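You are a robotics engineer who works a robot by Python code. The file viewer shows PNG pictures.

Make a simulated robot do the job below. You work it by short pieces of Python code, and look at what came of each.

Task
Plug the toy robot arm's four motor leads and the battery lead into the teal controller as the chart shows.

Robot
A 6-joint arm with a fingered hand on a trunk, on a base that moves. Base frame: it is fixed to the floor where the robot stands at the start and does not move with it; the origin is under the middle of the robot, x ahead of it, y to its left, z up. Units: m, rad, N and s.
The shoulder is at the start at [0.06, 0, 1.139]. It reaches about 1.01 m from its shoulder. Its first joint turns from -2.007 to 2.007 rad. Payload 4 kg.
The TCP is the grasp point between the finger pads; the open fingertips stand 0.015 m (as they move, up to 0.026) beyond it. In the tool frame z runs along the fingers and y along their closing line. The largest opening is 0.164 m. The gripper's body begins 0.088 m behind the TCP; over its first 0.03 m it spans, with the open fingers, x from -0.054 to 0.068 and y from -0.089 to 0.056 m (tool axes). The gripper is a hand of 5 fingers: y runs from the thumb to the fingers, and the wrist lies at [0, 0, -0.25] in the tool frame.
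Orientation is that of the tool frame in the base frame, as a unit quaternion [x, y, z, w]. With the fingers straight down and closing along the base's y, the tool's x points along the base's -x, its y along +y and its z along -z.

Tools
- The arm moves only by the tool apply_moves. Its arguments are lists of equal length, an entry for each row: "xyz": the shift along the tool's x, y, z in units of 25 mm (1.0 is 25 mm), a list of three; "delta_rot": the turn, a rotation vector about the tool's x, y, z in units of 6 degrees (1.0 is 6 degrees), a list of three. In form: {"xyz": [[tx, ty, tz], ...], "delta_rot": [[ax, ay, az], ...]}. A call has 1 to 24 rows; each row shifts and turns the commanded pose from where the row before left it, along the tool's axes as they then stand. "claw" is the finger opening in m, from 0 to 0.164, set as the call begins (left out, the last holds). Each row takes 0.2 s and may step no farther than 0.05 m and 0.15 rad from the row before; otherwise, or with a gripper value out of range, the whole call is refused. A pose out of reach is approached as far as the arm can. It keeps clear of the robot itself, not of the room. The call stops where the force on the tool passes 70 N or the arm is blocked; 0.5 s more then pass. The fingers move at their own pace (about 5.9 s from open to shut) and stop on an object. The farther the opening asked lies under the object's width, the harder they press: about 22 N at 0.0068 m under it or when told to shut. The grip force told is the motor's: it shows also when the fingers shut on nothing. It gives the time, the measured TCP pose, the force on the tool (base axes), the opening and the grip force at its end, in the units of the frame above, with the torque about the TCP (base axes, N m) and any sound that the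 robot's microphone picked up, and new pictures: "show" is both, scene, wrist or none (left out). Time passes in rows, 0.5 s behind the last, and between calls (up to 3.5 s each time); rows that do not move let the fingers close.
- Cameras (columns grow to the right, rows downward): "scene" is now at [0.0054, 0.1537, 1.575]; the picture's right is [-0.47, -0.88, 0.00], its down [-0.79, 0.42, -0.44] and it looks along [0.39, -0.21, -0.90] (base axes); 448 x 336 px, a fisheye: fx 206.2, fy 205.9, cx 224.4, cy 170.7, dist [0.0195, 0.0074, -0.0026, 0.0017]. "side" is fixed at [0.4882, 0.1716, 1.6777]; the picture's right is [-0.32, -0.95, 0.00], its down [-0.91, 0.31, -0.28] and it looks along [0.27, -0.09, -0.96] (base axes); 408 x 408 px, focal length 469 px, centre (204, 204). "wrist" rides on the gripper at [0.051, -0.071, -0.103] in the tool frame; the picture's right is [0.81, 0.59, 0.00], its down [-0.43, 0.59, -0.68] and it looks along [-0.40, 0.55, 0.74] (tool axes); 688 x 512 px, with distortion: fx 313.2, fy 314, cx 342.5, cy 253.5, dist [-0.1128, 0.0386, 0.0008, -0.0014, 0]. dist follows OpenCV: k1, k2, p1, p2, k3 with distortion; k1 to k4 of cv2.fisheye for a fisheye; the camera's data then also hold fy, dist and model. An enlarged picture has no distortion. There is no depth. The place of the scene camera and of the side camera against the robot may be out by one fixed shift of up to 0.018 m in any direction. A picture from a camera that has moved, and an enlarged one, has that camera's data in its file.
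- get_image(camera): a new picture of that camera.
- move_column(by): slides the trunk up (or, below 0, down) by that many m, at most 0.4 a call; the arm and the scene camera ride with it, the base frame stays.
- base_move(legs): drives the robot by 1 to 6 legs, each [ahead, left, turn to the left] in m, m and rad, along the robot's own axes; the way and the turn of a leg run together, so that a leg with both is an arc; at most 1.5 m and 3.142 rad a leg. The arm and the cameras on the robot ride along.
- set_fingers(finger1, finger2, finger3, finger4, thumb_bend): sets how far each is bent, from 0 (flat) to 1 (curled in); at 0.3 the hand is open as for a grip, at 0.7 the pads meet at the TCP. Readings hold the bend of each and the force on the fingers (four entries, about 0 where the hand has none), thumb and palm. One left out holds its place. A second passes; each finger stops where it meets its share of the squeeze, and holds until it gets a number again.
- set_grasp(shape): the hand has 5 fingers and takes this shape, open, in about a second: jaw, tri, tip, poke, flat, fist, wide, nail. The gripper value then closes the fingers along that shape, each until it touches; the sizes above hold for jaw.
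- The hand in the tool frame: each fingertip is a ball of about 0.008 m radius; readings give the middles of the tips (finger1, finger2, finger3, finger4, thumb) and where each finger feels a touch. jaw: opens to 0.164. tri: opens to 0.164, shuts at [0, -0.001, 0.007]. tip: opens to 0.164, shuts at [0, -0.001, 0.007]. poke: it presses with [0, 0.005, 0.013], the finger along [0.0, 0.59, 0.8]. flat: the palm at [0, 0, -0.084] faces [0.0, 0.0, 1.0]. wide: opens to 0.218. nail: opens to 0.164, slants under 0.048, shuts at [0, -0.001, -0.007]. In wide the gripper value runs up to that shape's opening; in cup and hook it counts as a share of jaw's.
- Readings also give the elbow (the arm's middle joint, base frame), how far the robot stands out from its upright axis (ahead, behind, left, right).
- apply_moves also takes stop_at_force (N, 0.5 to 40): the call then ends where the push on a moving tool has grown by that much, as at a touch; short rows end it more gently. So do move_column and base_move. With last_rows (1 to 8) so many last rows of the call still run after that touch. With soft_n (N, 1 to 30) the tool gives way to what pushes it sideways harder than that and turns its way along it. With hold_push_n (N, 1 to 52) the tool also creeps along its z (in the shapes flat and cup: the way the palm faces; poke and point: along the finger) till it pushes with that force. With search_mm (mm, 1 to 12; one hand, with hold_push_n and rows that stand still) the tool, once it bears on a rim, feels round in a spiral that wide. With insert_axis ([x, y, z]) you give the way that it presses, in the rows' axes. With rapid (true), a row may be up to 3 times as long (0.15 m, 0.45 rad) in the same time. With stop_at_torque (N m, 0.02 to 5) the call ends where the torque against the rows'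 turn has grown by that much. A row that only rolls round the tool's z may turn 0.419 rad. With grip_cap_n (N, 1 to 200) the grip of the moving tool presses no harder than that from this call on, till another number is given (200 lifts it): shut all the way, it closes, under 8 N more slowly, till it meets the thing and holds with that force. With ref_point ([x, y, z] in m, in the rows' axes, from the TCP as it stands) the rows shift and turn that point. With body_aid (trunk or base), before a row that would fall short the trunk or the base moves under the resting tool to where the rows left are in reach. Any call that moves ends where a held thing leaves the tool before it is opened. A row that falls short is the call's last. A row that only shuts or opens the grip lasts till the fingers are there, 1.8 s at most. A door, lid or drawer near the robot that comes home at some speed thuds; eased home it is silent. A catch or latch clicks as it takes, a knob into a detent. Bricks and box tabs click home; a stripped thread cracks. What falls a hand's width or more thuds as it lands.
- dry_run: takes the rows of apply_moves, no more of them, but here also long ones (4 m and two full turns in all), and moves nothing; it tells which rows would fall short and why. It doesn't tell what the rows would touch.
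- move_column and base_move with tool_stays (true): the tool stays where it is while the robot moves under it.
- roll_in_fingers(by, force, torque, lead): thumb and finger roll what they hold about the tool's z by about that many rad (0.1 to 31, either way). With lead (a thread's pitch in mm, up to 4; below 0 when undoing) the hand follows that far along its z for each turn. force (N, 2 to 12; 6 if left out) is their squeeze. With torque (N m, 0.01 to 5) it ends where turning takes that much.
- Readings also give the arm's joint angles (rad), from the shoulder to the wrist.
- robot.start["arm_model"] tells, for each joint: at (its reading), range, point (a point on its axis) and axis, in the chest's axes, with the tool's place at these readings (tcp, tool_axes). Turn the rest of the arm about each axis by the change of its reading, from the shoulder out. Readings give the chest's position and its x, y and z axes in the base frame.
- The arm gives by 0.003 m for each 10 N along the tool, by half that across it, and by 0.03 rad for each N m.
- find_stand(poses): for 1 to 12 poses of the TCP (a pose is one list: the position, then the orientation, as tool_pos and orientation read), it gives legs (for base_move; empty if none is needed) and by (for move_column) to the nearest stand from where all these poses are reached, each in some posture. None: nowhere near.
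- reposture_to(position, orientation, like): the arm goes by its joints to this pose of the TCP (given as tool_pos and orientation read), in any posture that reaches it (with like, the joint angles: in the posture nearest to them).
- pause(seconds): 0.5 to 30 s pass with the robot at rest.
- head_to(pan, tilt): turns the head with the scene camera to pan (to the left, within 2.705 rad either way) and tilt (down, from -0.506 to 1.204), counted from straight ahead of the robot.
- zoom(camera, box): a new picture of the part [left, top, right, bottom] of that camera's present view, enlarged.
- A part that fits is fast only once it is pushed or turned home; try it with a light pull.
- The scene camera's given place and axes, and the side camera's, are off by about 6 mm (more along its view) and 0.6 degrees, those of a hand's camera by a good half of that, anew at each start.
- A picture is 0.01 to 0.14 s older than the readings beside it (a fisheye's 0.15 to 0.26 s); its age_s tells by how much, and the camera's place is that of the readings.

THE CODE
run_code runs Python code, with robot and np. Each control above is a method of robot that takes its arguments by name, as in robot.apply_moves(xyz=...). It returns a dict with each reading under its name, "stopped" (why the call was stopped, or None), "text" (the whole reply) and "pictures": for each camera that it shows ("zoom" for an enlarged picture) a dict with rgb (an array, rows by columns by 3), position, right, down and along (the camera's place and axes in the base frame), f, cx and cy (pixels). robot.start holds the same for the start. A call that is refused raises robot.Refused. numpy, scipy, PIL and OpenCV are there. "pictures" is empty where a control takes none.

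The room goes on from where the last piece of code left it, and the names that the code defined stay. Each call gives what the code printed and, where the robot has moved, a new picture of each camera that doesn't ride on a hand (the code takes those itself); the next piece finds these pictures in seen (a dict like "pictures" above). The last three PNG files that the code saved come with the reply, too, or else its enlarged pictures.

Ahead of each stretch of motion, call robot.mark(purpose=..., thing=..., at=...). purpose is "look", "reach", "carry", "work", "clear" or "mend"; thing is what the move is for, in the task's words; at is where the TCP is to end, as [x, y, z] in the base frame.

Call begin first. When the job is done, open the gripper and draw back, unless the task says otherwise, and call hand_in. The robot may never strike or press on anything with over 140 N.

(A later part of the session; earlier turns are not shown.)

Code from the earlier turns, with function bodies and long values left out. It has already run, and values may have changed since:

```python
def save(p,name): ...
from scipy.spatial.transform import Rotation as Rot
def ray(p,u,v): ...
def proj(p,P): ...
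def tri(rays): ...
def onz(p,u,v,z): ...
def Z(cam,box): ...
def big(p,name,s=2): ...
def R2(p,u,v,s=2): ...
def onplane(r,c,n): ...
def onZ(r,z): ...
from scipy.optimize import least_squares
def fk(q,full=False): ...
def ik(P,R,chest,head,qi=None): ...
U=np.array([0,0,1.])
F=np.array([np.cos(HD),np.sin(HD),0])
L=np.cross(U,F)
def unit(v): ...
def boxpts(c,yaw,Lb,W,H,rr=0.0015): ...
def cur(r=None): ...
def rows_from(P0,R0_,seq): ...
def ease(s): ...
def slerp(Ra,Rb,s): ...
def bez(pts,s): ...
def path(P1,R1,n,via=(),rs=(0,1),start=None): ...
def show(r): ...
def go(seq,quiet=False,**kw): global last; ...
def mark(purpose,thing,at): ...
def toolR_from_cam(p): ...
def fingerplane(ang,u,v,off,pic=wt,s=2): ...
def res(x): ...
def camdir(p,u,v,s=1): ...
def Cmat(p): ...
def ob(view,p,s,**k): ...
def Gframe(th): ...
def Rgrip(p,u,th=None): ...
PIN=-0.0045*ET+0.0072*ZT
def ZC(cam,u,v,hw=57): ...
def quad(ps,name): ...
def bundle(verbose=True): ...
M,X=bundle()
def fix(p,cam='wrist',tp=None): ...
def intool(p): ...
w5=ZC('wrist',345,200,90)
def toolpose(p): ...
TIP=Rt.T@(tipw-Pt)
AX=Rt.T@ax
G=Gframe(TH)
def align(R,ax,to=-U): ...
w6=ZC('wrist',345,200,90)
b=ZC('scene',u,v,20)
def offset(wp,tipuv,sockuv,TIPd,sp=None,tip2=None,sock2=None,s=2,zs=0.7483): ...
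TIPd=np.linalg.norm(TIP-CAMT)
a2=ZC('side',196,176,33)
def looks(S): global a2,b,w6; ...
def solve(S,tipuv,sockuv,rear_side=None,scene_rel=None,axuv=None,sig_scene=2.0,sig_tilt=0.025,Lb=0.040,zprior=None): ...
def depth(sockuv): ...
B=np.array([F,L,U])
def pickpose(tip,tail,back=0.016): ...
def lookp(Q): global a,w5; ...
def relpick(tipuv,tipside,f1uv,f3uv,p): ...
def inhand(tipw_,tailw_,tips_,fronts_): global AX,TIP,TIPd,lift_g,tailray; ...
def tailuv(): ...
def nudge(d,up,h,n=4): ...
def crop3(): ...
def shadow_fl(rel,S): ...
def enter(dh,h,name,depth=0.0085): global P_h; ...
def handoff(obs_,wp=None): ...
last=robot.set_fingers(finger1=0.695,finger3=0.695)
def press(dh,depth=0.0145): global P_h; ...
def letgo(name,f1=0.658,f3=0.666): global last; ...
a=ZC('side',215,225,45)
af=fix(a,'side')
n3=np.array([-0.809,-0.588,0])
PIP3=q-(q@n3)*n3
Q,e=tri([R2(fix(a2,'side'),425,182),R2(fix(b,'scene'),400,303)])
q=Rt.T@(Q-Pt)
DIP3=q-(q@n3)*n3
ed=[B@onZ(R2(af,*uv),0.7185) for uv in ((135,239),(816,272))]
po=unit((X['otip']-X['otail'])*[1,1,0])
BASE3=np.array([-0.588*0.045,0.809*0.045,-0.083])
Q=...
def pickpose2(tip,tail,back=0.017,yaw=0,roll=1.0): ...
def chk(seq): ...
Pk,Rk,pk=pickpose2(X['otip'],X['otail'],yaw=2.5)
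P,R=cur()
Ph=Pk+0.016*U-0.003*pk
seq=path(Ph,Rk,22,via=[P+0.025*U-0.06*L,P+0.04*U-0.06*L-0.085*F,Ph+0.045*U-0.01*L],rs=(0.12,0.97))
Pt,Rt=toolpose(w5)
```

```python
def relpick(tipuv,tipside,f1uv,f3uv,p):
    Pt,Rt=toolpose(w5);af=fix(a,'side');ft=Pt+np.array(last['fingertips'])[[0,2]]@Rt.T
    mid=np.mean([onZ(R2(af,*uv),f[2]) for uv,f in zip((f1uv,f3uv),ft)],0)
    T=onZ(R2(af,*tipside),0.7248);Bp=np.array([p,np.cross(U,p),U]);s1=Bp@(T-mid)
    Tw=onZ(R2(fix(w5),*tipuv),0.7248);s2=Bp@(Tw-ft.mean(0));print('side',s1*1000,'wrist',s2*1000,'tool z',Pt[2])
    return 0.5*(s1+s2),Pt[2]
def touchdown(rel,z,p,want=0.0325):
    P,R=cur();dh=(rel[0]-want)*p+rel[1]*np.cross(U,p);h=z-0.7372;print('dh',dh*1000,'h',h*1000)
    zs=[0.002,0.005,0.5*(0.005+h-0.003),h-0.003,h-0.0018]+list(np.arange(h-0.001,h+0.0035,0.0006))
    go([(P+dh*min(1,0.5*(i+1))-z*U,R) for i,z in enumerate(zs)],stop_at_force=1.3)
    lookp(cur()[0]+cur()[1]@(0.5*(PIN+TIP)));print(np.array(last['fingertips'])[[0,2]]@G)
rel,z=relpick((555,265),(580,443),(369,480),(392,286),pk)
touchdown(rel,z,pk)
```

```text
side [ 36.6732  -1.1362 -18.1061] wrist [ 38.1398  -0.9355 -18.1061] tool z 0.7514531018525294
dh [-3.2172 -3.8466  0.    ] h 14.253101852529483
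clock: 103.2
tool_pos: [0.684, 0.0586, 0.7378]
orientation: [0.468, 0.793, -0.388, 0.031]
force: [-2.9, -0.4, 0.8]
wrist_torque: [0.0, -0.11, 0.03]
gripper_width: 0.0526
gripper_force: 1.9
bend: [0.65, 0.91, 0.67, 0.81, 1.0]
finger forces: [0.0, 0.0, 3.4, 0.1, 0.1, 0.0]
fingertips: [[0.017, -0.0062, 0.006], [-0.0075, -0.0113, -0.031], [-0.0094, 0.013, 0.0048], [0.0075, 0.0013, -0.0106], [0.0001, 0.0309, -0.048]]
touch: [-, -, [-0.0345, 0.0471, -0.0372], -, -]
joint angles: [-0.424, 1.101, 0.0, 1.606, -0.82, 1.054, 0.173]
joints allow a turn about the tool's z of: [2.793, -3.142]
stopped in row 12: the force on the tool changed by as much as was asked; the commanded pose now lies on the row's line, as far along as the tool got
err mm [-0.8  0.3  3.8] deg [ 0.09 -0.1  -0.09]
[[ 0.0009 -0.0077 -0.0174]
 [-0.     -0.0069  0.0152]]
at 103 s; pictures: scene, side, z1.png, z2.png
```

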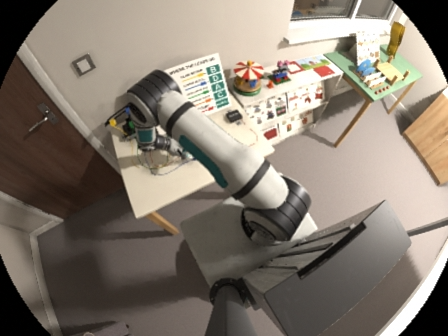

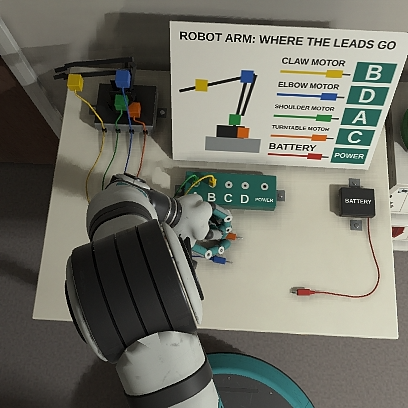

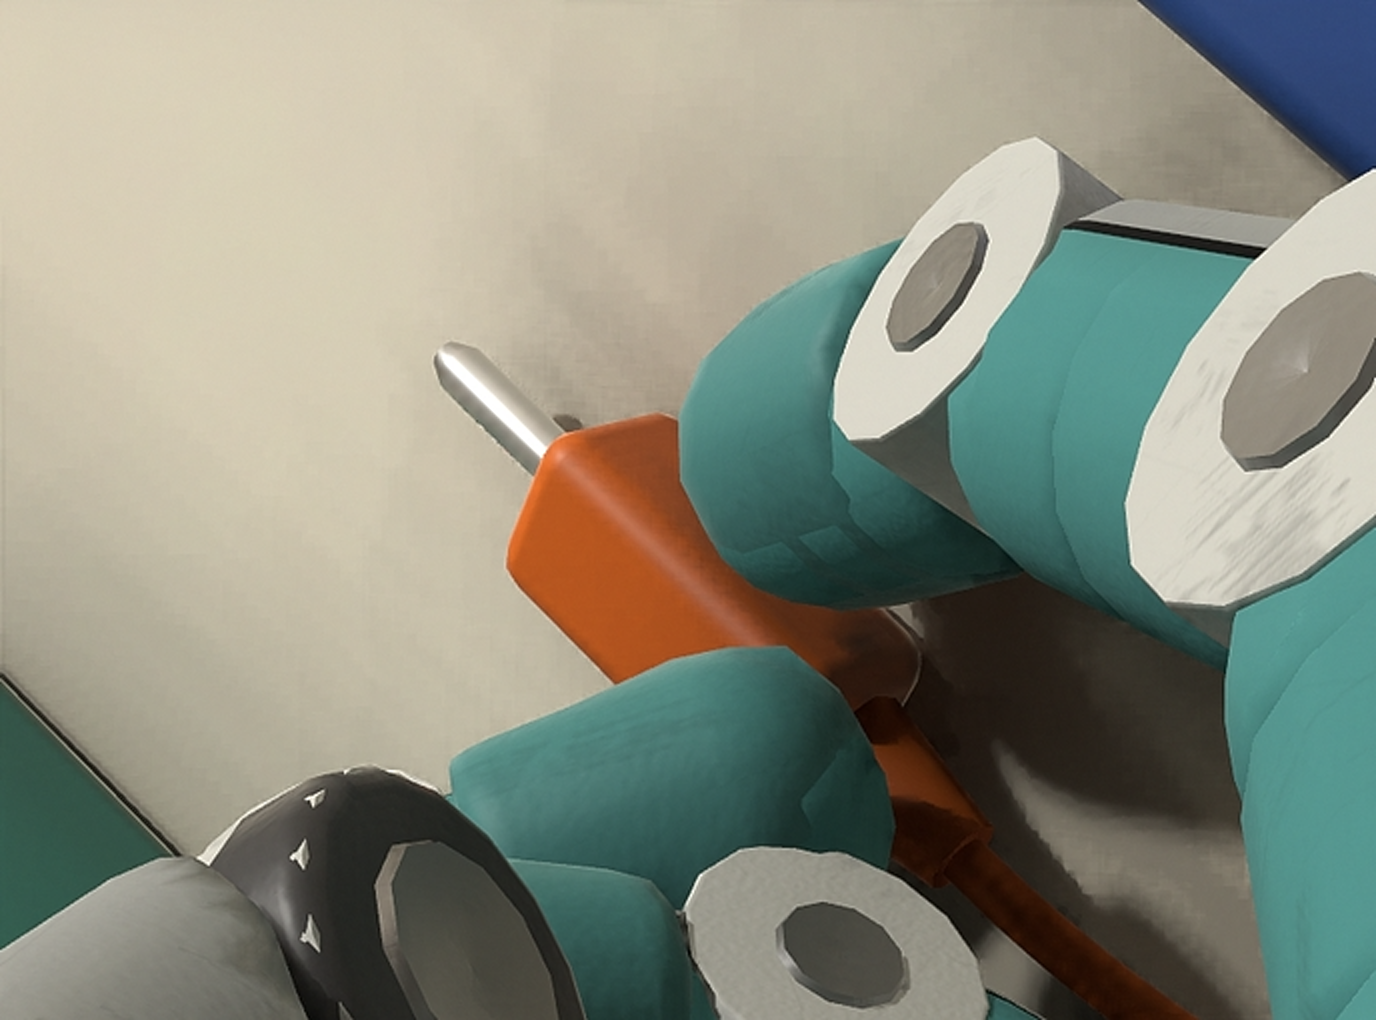

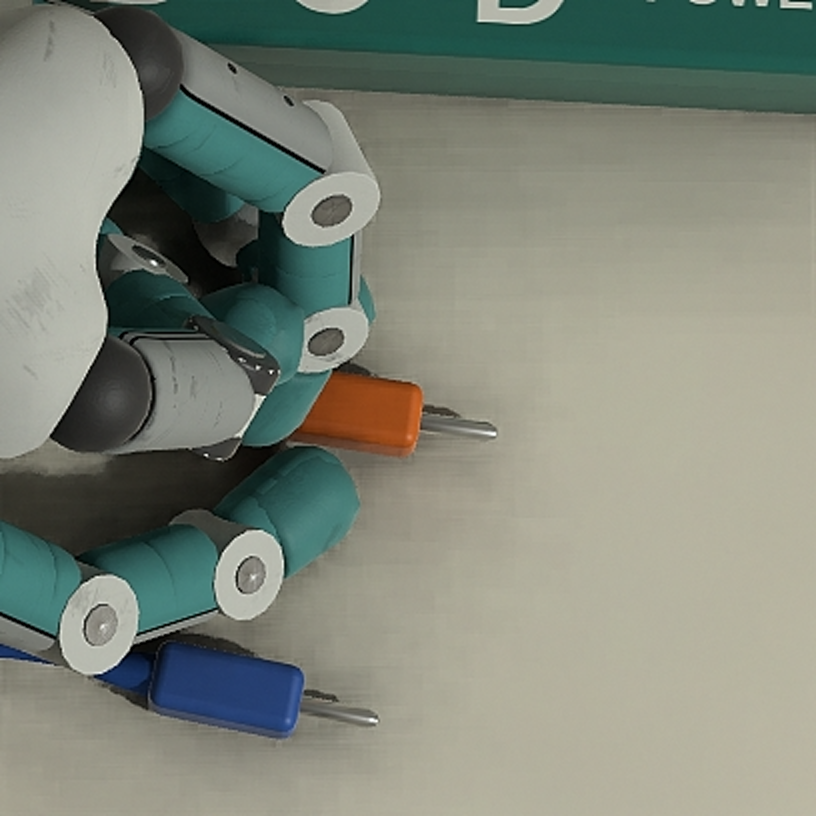

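```python
last=robot.set_fingers(finger1=0.666,finger3=0.678);print(last['force'],last['finger forces'],np.array(last['fingertips'])[[0,2]]@G)
P,R=cur();Rr=Rot.from_euler('z',1.5,degrees=True).as_matrix()@R;P1=P+R@PIN-Rr@PIN
go([(P1-z*U,Rr) for z in np.arange(0.0003,0.004,0.0006)],stop_at_force=1.3)
lookp(cur()[0]+cur()[1]@(0.5*(PIN+TIP)));print(np.array(last['fingertips'])[[0,2]]@G)
```

```text
[0.6, -0.1, -0.7] [0.1, 0.0, 0.1, 0.0, 0.0, 0.0] [[ 0.0011 -0.0082 -0.017 ]
 [ 0.0013 -0.0073  0.0126]]
clock: 105.5
tool_pos: [0.6845, 0.0583, 0.7374]
orientation: [0.458, 0.798, -0.39, 0.034]
force: [0.6, -0.4, 1.0]
wrist_torque: [-0.01, 0.02, 0.04]
gripper_width: 0.0523
gripper_force: 0.8
bend: [0.66, 0.91, 0.67, 0.81, 1.0]
finger forces: [1.1, 0.0, 0.5, 0.1, 0.0, 0.1]
fingertips: [[0.0149, -0.0048, 0.0076], [-0.0075, -0.0113, -0.031], [-0.009, 0.0113, 0.0067], [0.0075, 0.0013, -0.0106], [0.0001, 0.0305, -0.0489]]
touch: [[0.0151, 0.0005, 0.0163], -, [-0.0033, 0.0131, 0.0159], -, -]
joint angles: [-0.426, 1.1, 0.0, 1.614, -0.836, 1.047, 0.169]
joints allow a turn about the tool's z of: [2.793, -3.142]
stopped in row 4: the force on the tool changed by as much as was asked; the commanded pose now lies on the row's line, as far along as the tool got
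err mm [ 0.3 -0.1  3.5] deg [-0.07  0.24 -0.19]
[[ 0.0021 -0.0088 -0.0149]
 [ 0.0021 -0.0074  0.0139]]
at 105 s; pictures: scene, side, z1.png, z2.png
```

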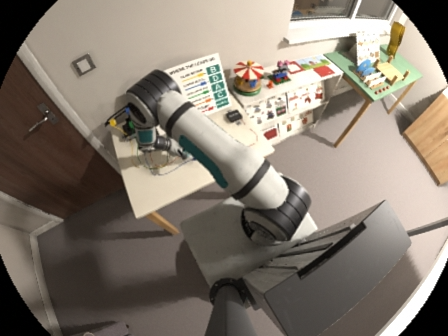

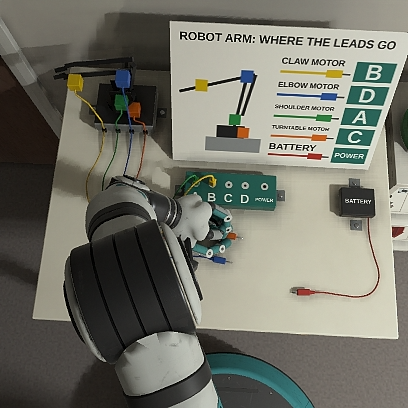

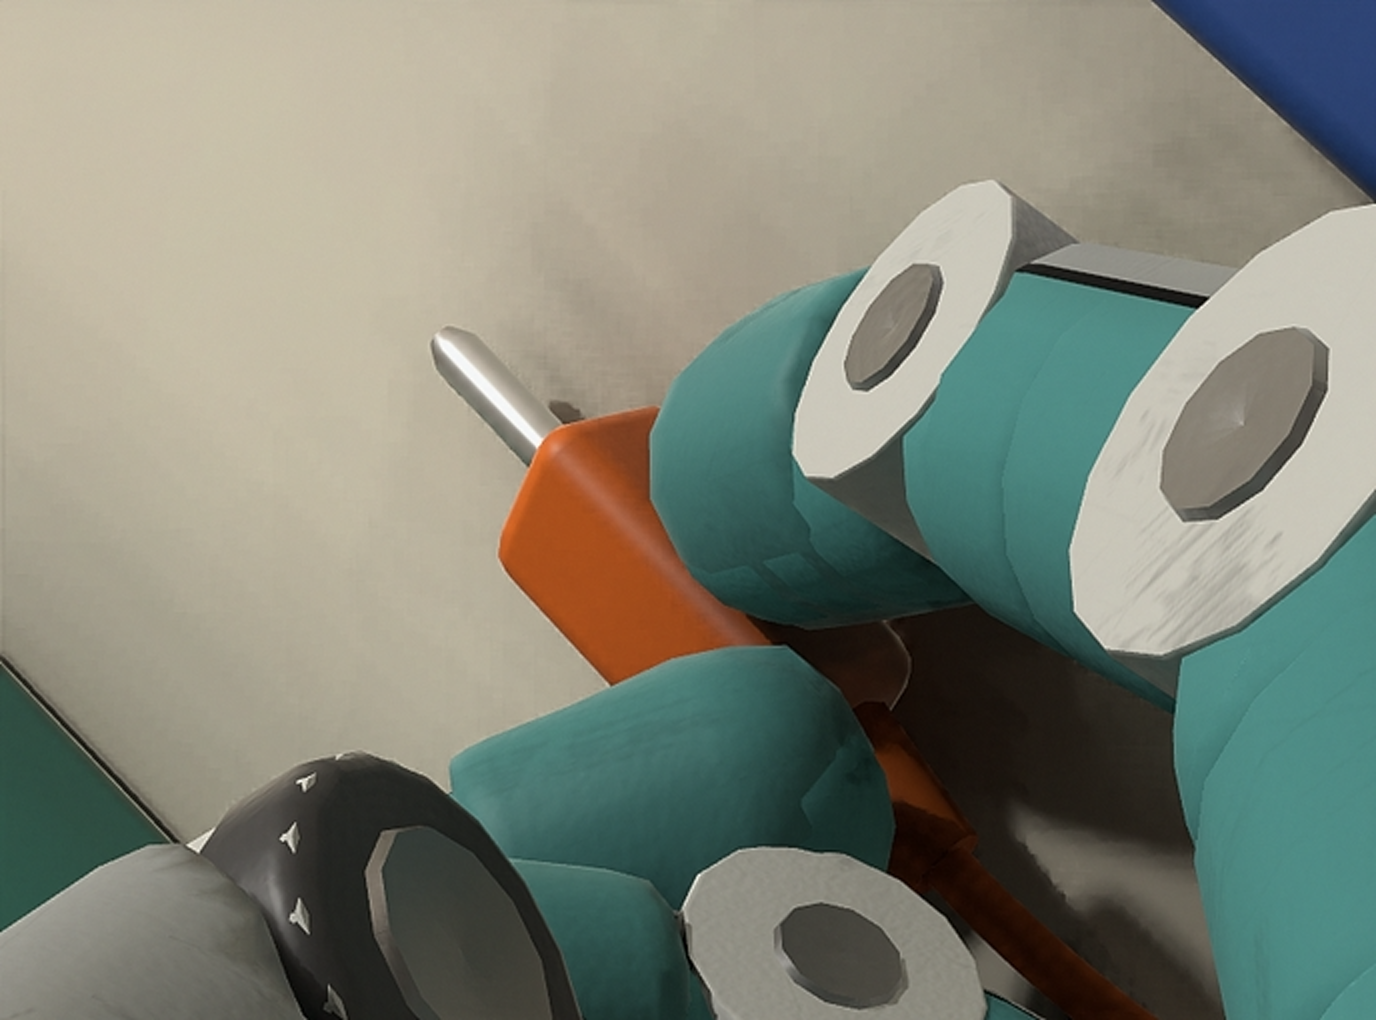

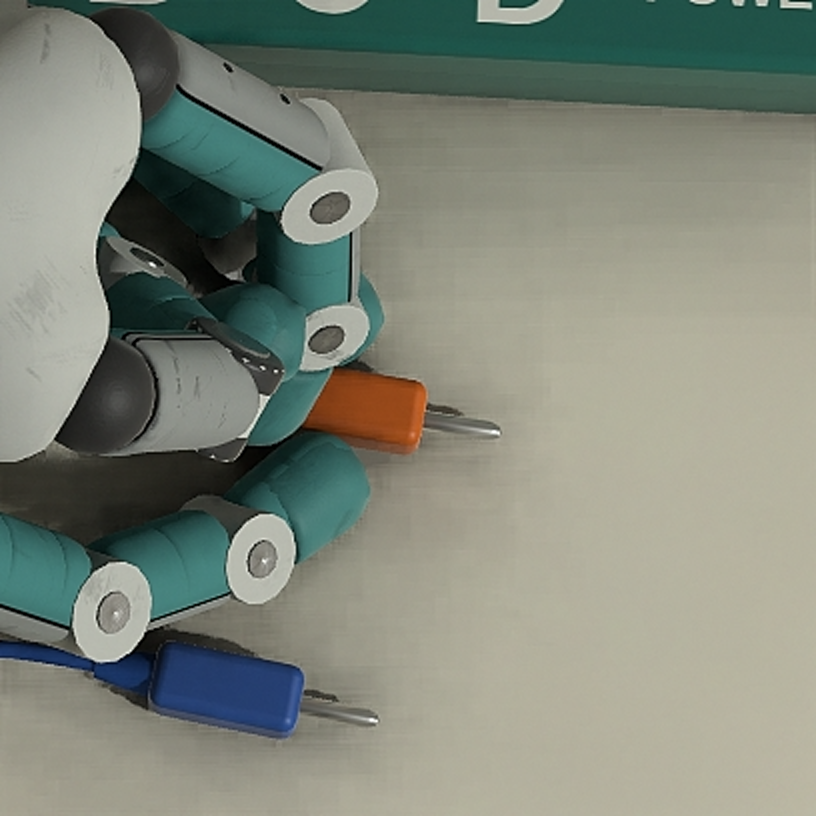

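```python
def pinch_lift(name,S,dF=-0.004,dL=-0.008):
    global last
    last=robot.set_fingers(finger1=0.69,finger3=0.707);ft=np.array(last['fingertips'])[[0,2]]@G;print(last['force'],last['finger forces'],ft)
    P,R=cur()
    if min(last['finger forces'][0],last['finger forces'][2])>3 and np.linalg.norm((ft[0]-ft[1])[:2])<0.003 and ft[0,2]<-0.0112:
        mark('carry',name,S-Rgrip(-U,-L)@TIP)
        go(path(P+0.035*U+dF*F+dL*L,R,5,via=[P+0.02*U]),quiet=True);print(last['stopped'],last['force'],last['finger forces'],np.array(last['fingertips'])[[0,2]]@G)
    lookp(cur()[0]+cur()[1]@(0.5*(PIN+TIP)))
pinch_lift('orange turntable motor lead to socket C',X['C'],dF=0.0)
```

```text
[-0.2, 0.8, 2.9] [8.6, 0.0, 6.5, 0.0, 0.1, 0.0] [[ 0.0035 -0.0089 -0.0136]
 [ 0.0046 -0.0083  0.0108]]
err mm [-0.5 -1.7 -0.7] deg [ 0.08 -0.14  0.1 ]
None [0.6, 0.1, -0.1] [6.1, 0.0, 6.1, 0.0, 0.0, 0.1] [[ 0.0032 -0.0102 -0.0128]
 [ 0.0032 -0.0095  0.0109]]
at 108 s; pictures: scene, side, z1.png, z2.png
```

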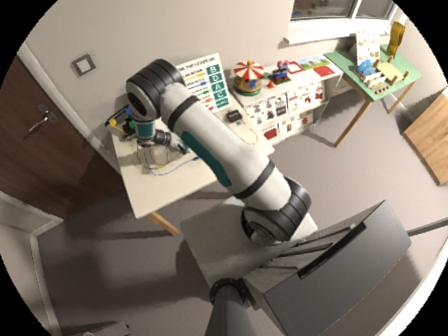

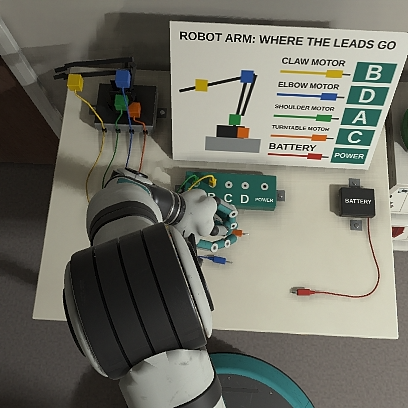

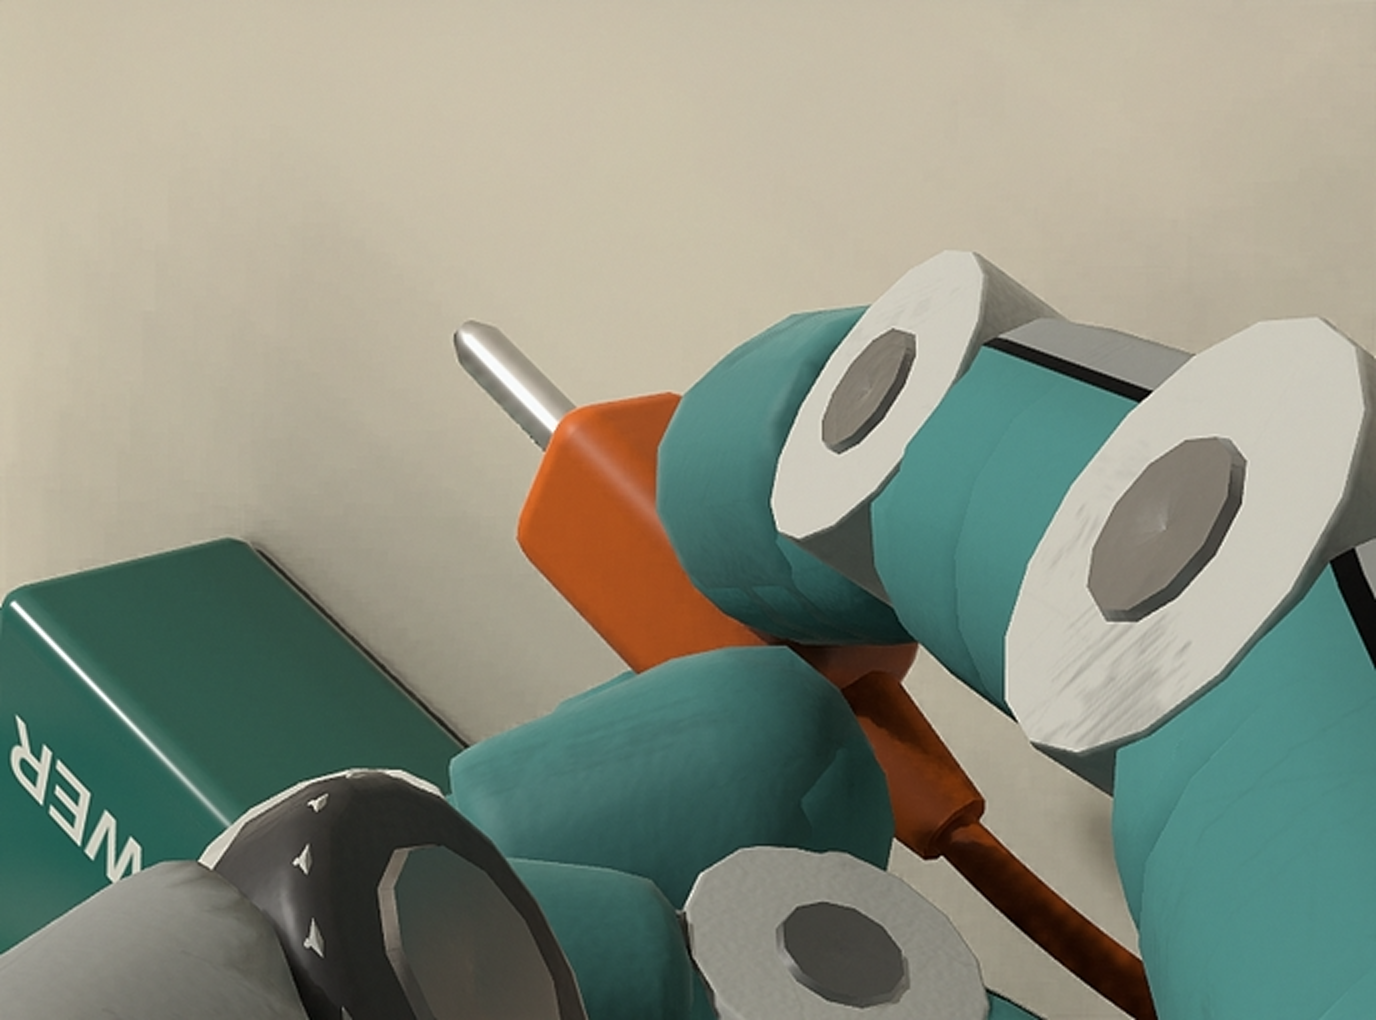

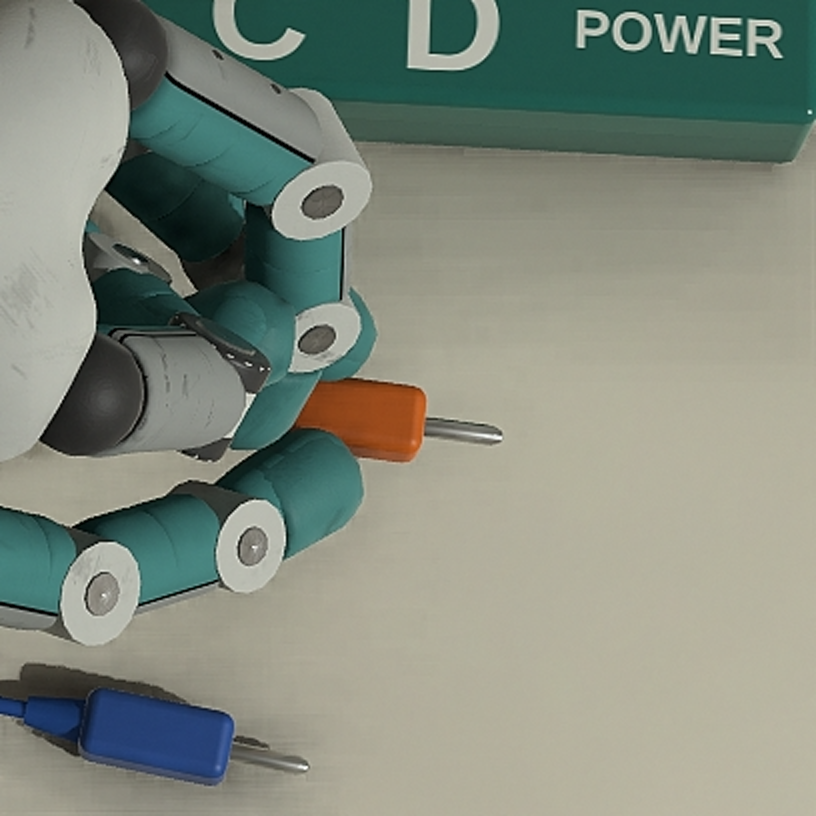

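```python
inhand((461,328),(954,830),(503,436),(424,427))
def carry(S,u=None,n=20,rs=(0,0.9),h=0.010):
    Ri=align(Rgrip(-U,-L if u is None else u),AX);Ph=S+(h+0.002)*U-0.0008*F+0.0012*L-Ri@TIP;P,R=cur()
    seq=path(Ph,Ri,n,via=[P+0.035*U-0.01*L,Ph+0.025*U-0.06*F-0.008*L],rs=rs);chk(seq)
    print(np.array([B@(p+r_@TIP) for p,r_ in seq])[1::3]);return seq
seq=carry(X['C'])
go(seq);SK=X['C'];looks(SK)
```

```text
[0.0, 0.0] [-0.0057 -0.0127  0.0361] [ 0.0334 -0.0071 -0.0029] [ 0.9968 -0.0782 -0.0142] tail dist 0.05094443129186192
finger mid off axis [0.0003 0.0029 0.0014] -0.03256712047198353
every row is in reach max rot 0.12956744257407127 max step 0.010273314362928696
[[0.6089 0.2666 0.7567]
 [0.6118 0.268  0.7611]
 [0.624  0.2747 0.7666]
 [0.6485 0.2873 0.7703]
 [0.6792 0.301  0.7692]
 [0.7044 0.3097 0.7639]
 [0.7141 0.3113 0.7603]]
clock: 112.4
tool_pos: [0.7758, 0.0079, 0.7981]
orientation: [0.454, 0.824, 0.337, -0.035]
force: [0.0, -0.3, -0.6]
wrist_torque: [0.01, 0.01, 0.01]
gripper_width: 0.0533
gripper_force: 6.0
bend: [0.66, 0.91, 0.67, 0.81, 1.0]
finger forces: [6.1, 0.1, 6.1, 0.1, 0.1, 0.1]
fingertips: [[0.0134, -0.0034, 0.0094], [-0.0075, -0.0113, -0.031], [-0.0054, 0.0102, 0.0098], [0.0075, 0.0013, -0.0106], [-0.0005, 0.0313, -0.0493]]
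touch: [[0.0097, 0.0001, 0.0092], -, [-0.0018, 0.0071, 0.0088], -, -]
joint angles: [0.215, 1.019, 0.0, 1.473, 0.831, 1.007, -1.763]
joints allow a turn about the tool's z of: [4.712, -1.222]
err mm [-0.4 -0.8  1.2] deg [ 0.1   0.   -0.02]
at 112 s; pictures: scene, side, z1.png, z2.png, z3.png
```

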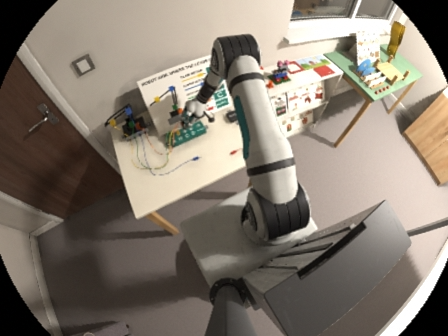

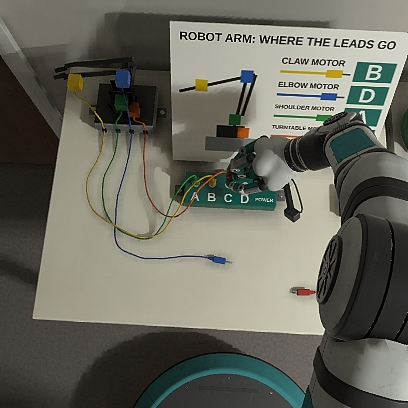

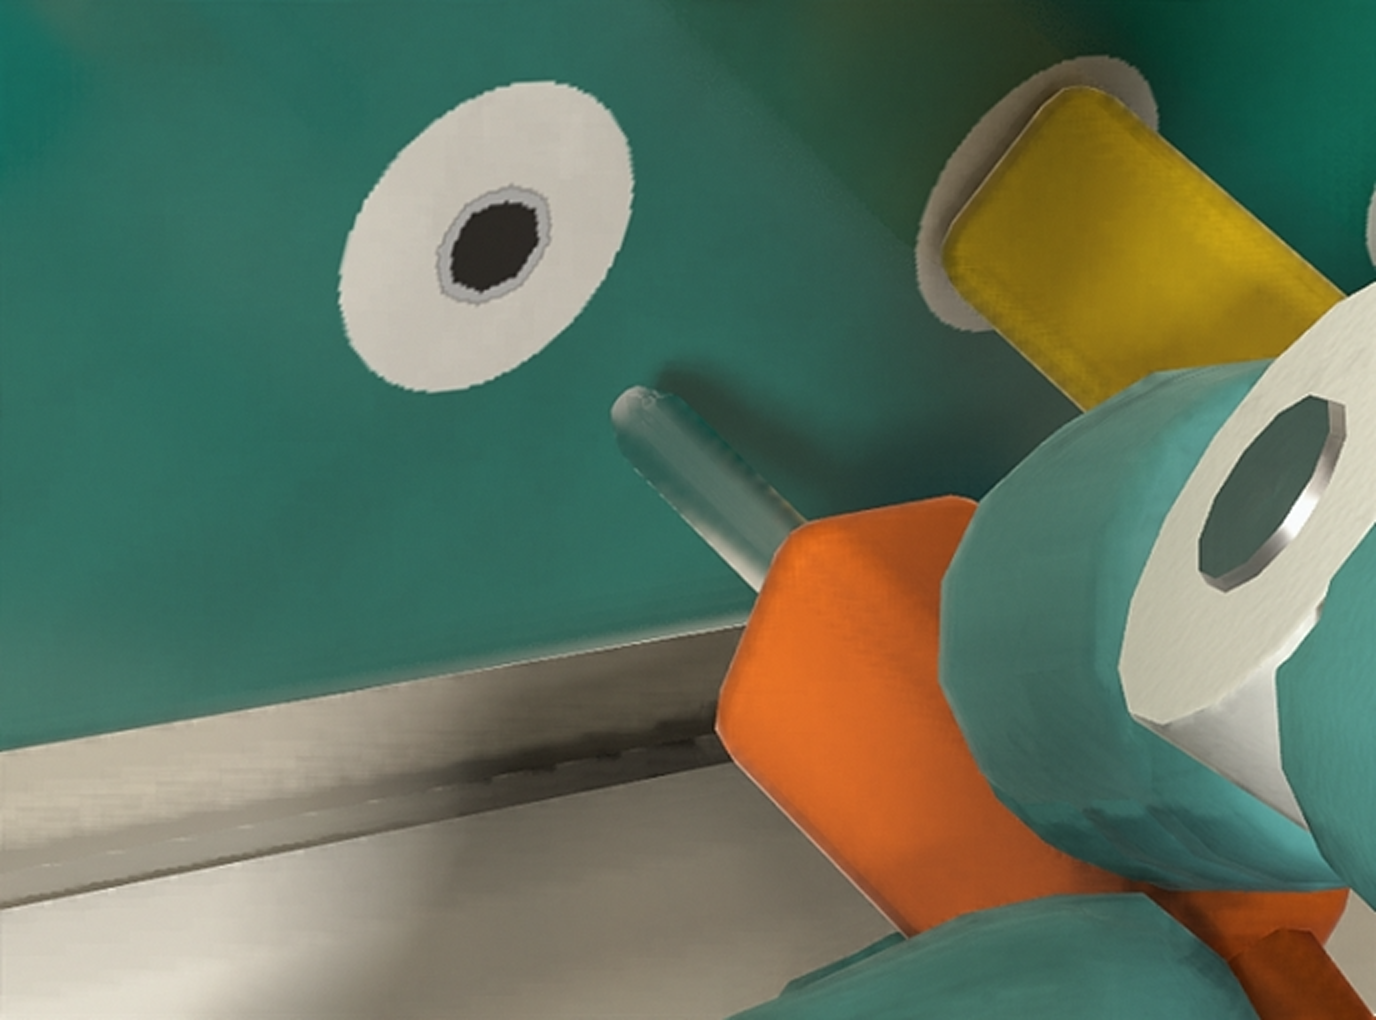

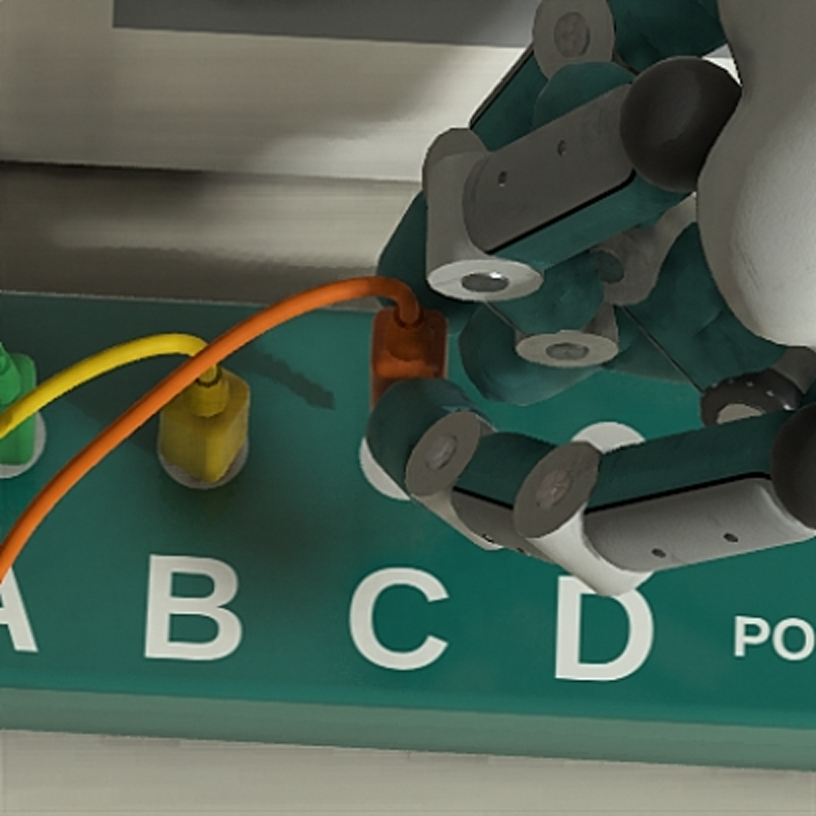

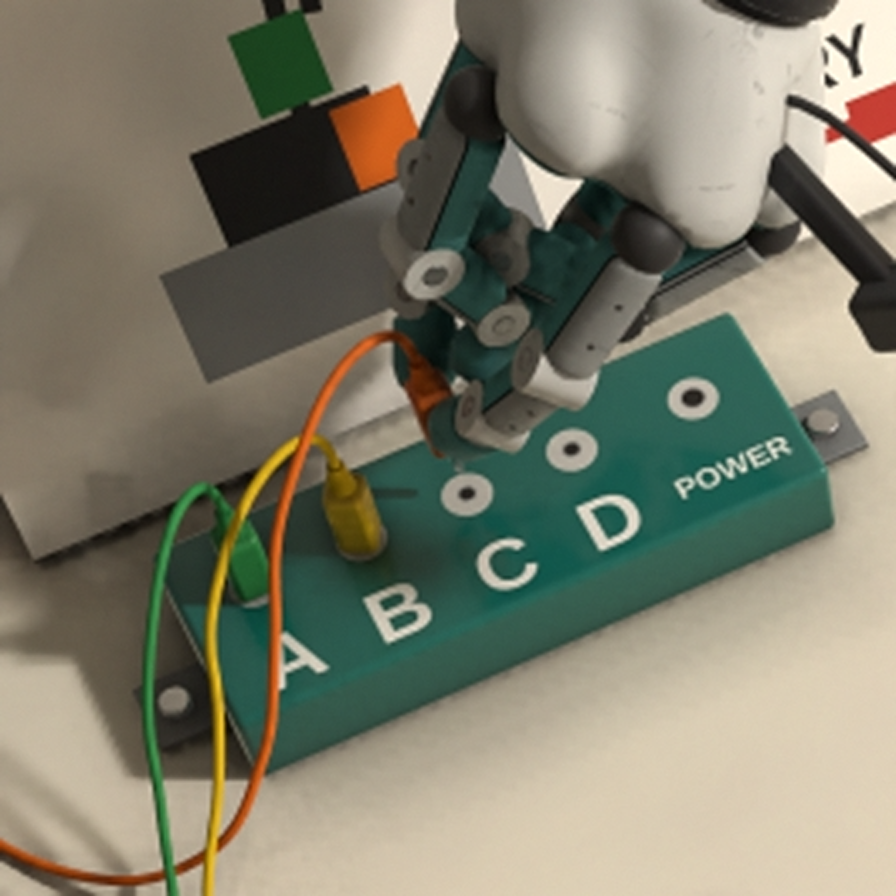

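```python
def byshadow(S,tipuv,sockuv,rel):
    s_=shadow_fl(rel,S);wf=fix(w6);o,dt=R2(wf,*tipuv);_,ds=R2(wf,*sockuv);T=o+dt*TIPd
    def dd(h): return B@(onZ((o,ds),T[2]-h/1000)-T)*1000
    s=least_squares(lambda h:s_+dd(h[0])[:2]-h[0]*np.array([0.60,1.21]),[5.]);print('by shadow',dd(s.x[0]),s.fun);return dd(s.x[0])@B/1000
d,up=solve(SK,(625,397),(494,245),(409,342),(-7,-28),tailuv())
d2=byshadow(SK,(625,397),(494,245),(-49,-1))
nudge(0.5*(d+d2),unit(up+U),0.003);looks(SK);crop3()
```

```text
d f,l,u mm [ -0.91  -0.28 -10.34] sd [0.37 0.41 0.49] tilt deg (top to f,l) [1.3 2.8] res [ 0.3 -0.2  0.2  0.9  2.  -1.1  1.6 -1.3 -0.8  2.5  0.7] S [0.7781 0.02   0.7511]
by shadow [-1.1891 -0.5779 -9.9201] [0.2369 0.077 ]
err mm [0.4 2.4 0.2] deg [ 0.26 -0.06  0.15]
[0.0, 0.5, -1.0] [6.1, 0.0, 6.0, 0.0, 0.1, 0.0]
at 113 s; pictures: scene, side, z1.png, z2.png, z3.png
```

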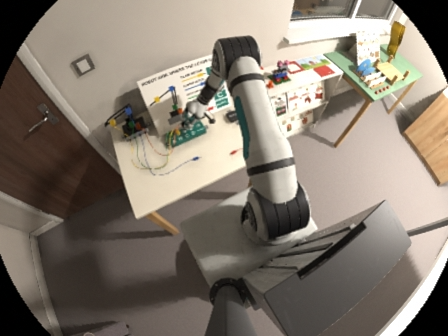

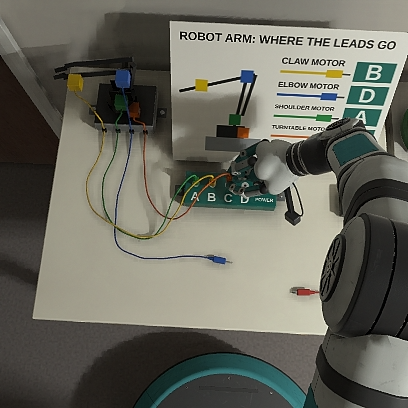

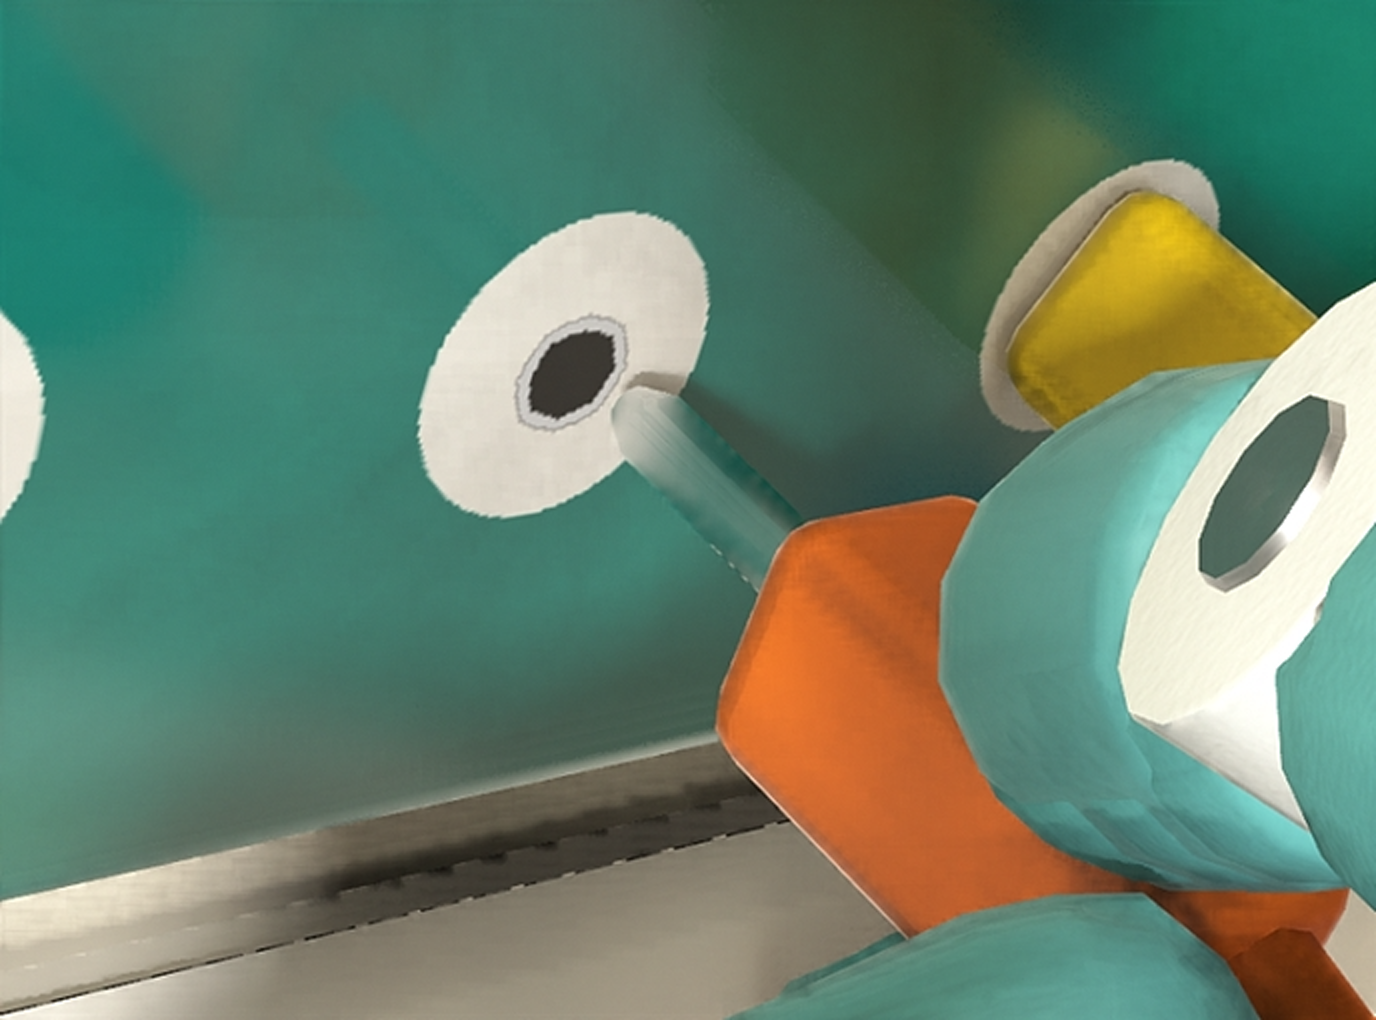

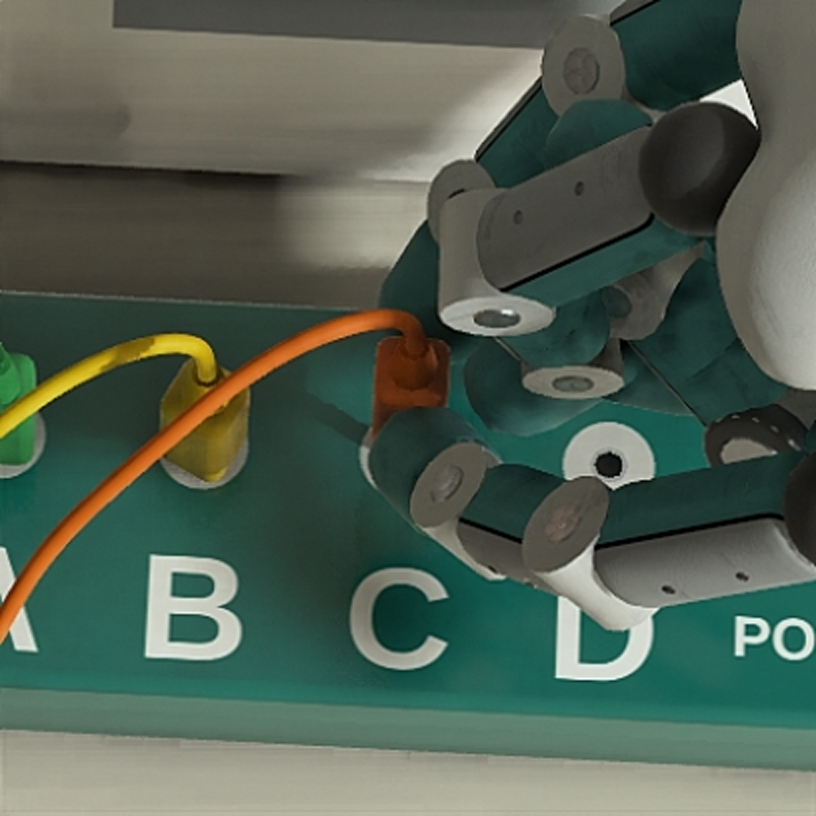

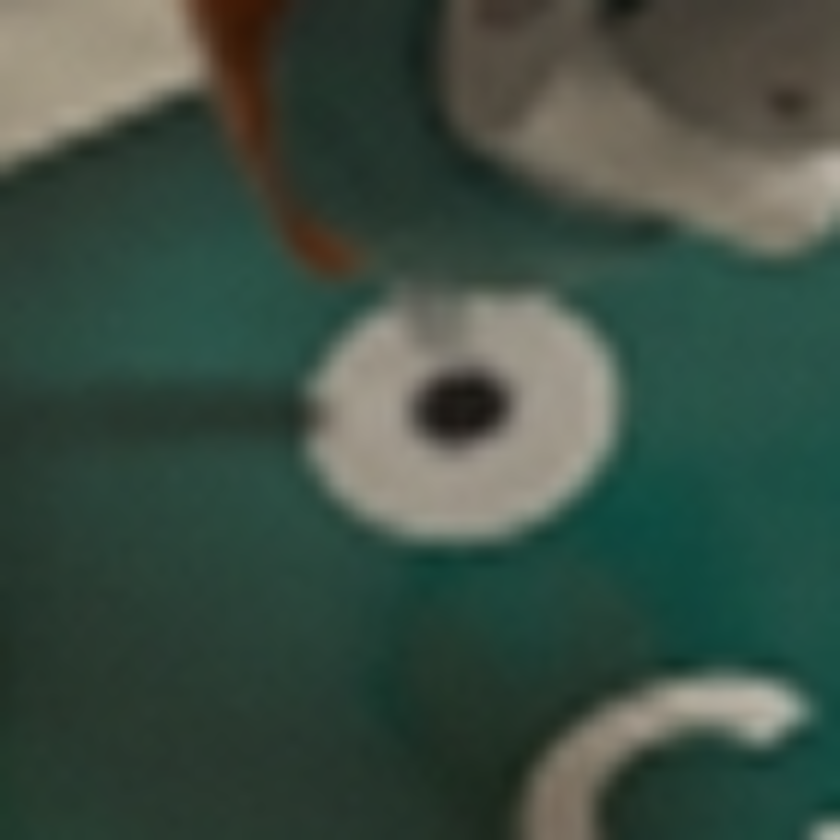

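```python
d,up=solve(SK,(625,397),(571,374),(413,373),(-3.2,-9.3),tailuv())
d2=byshadow(SK,(625,397),(571,374),(-20.7,1.2))
dm=0.5*(d+d2)
if np.linalg.norm(d-d2)<0.0022:
    inn=enter(dm*[1,1,0],-dm[2],'orange turntable motor lead into socket C',0.0105)
    looks(SK)
```

```text
d f,l,u mm [ 0.58 -0.81 -2.77] sd [0.38 0.42 0.45] tilt deg (top to f,l) [0.  0.4] res [ 0.3 -0.4  0.1  0.5  1.4 -1.1  1.4 -1.5 -0.1  3.1  0.9] S [0.7779 0.0211 0.7514]
by shadow [ 0.5069 -0.8779 -2.608 ] [1.5151 1.549 ]
err mm [-0.3 -1.6  0.8] deg [0. 0. 0.]
stopped in row 9: the force on the tool changed by as much as was asked; the commanded pose now lies on the row's line, as far along as the tool got [-0.3, -0.4, 1.5] [6.5, 0.0, 6.3, 0.0, 0.0, 0.0] down [ -0.1  -2.6 -11. ]
at 116 s; pictures: scene, side, z1.png, z2.png, z3.png
```

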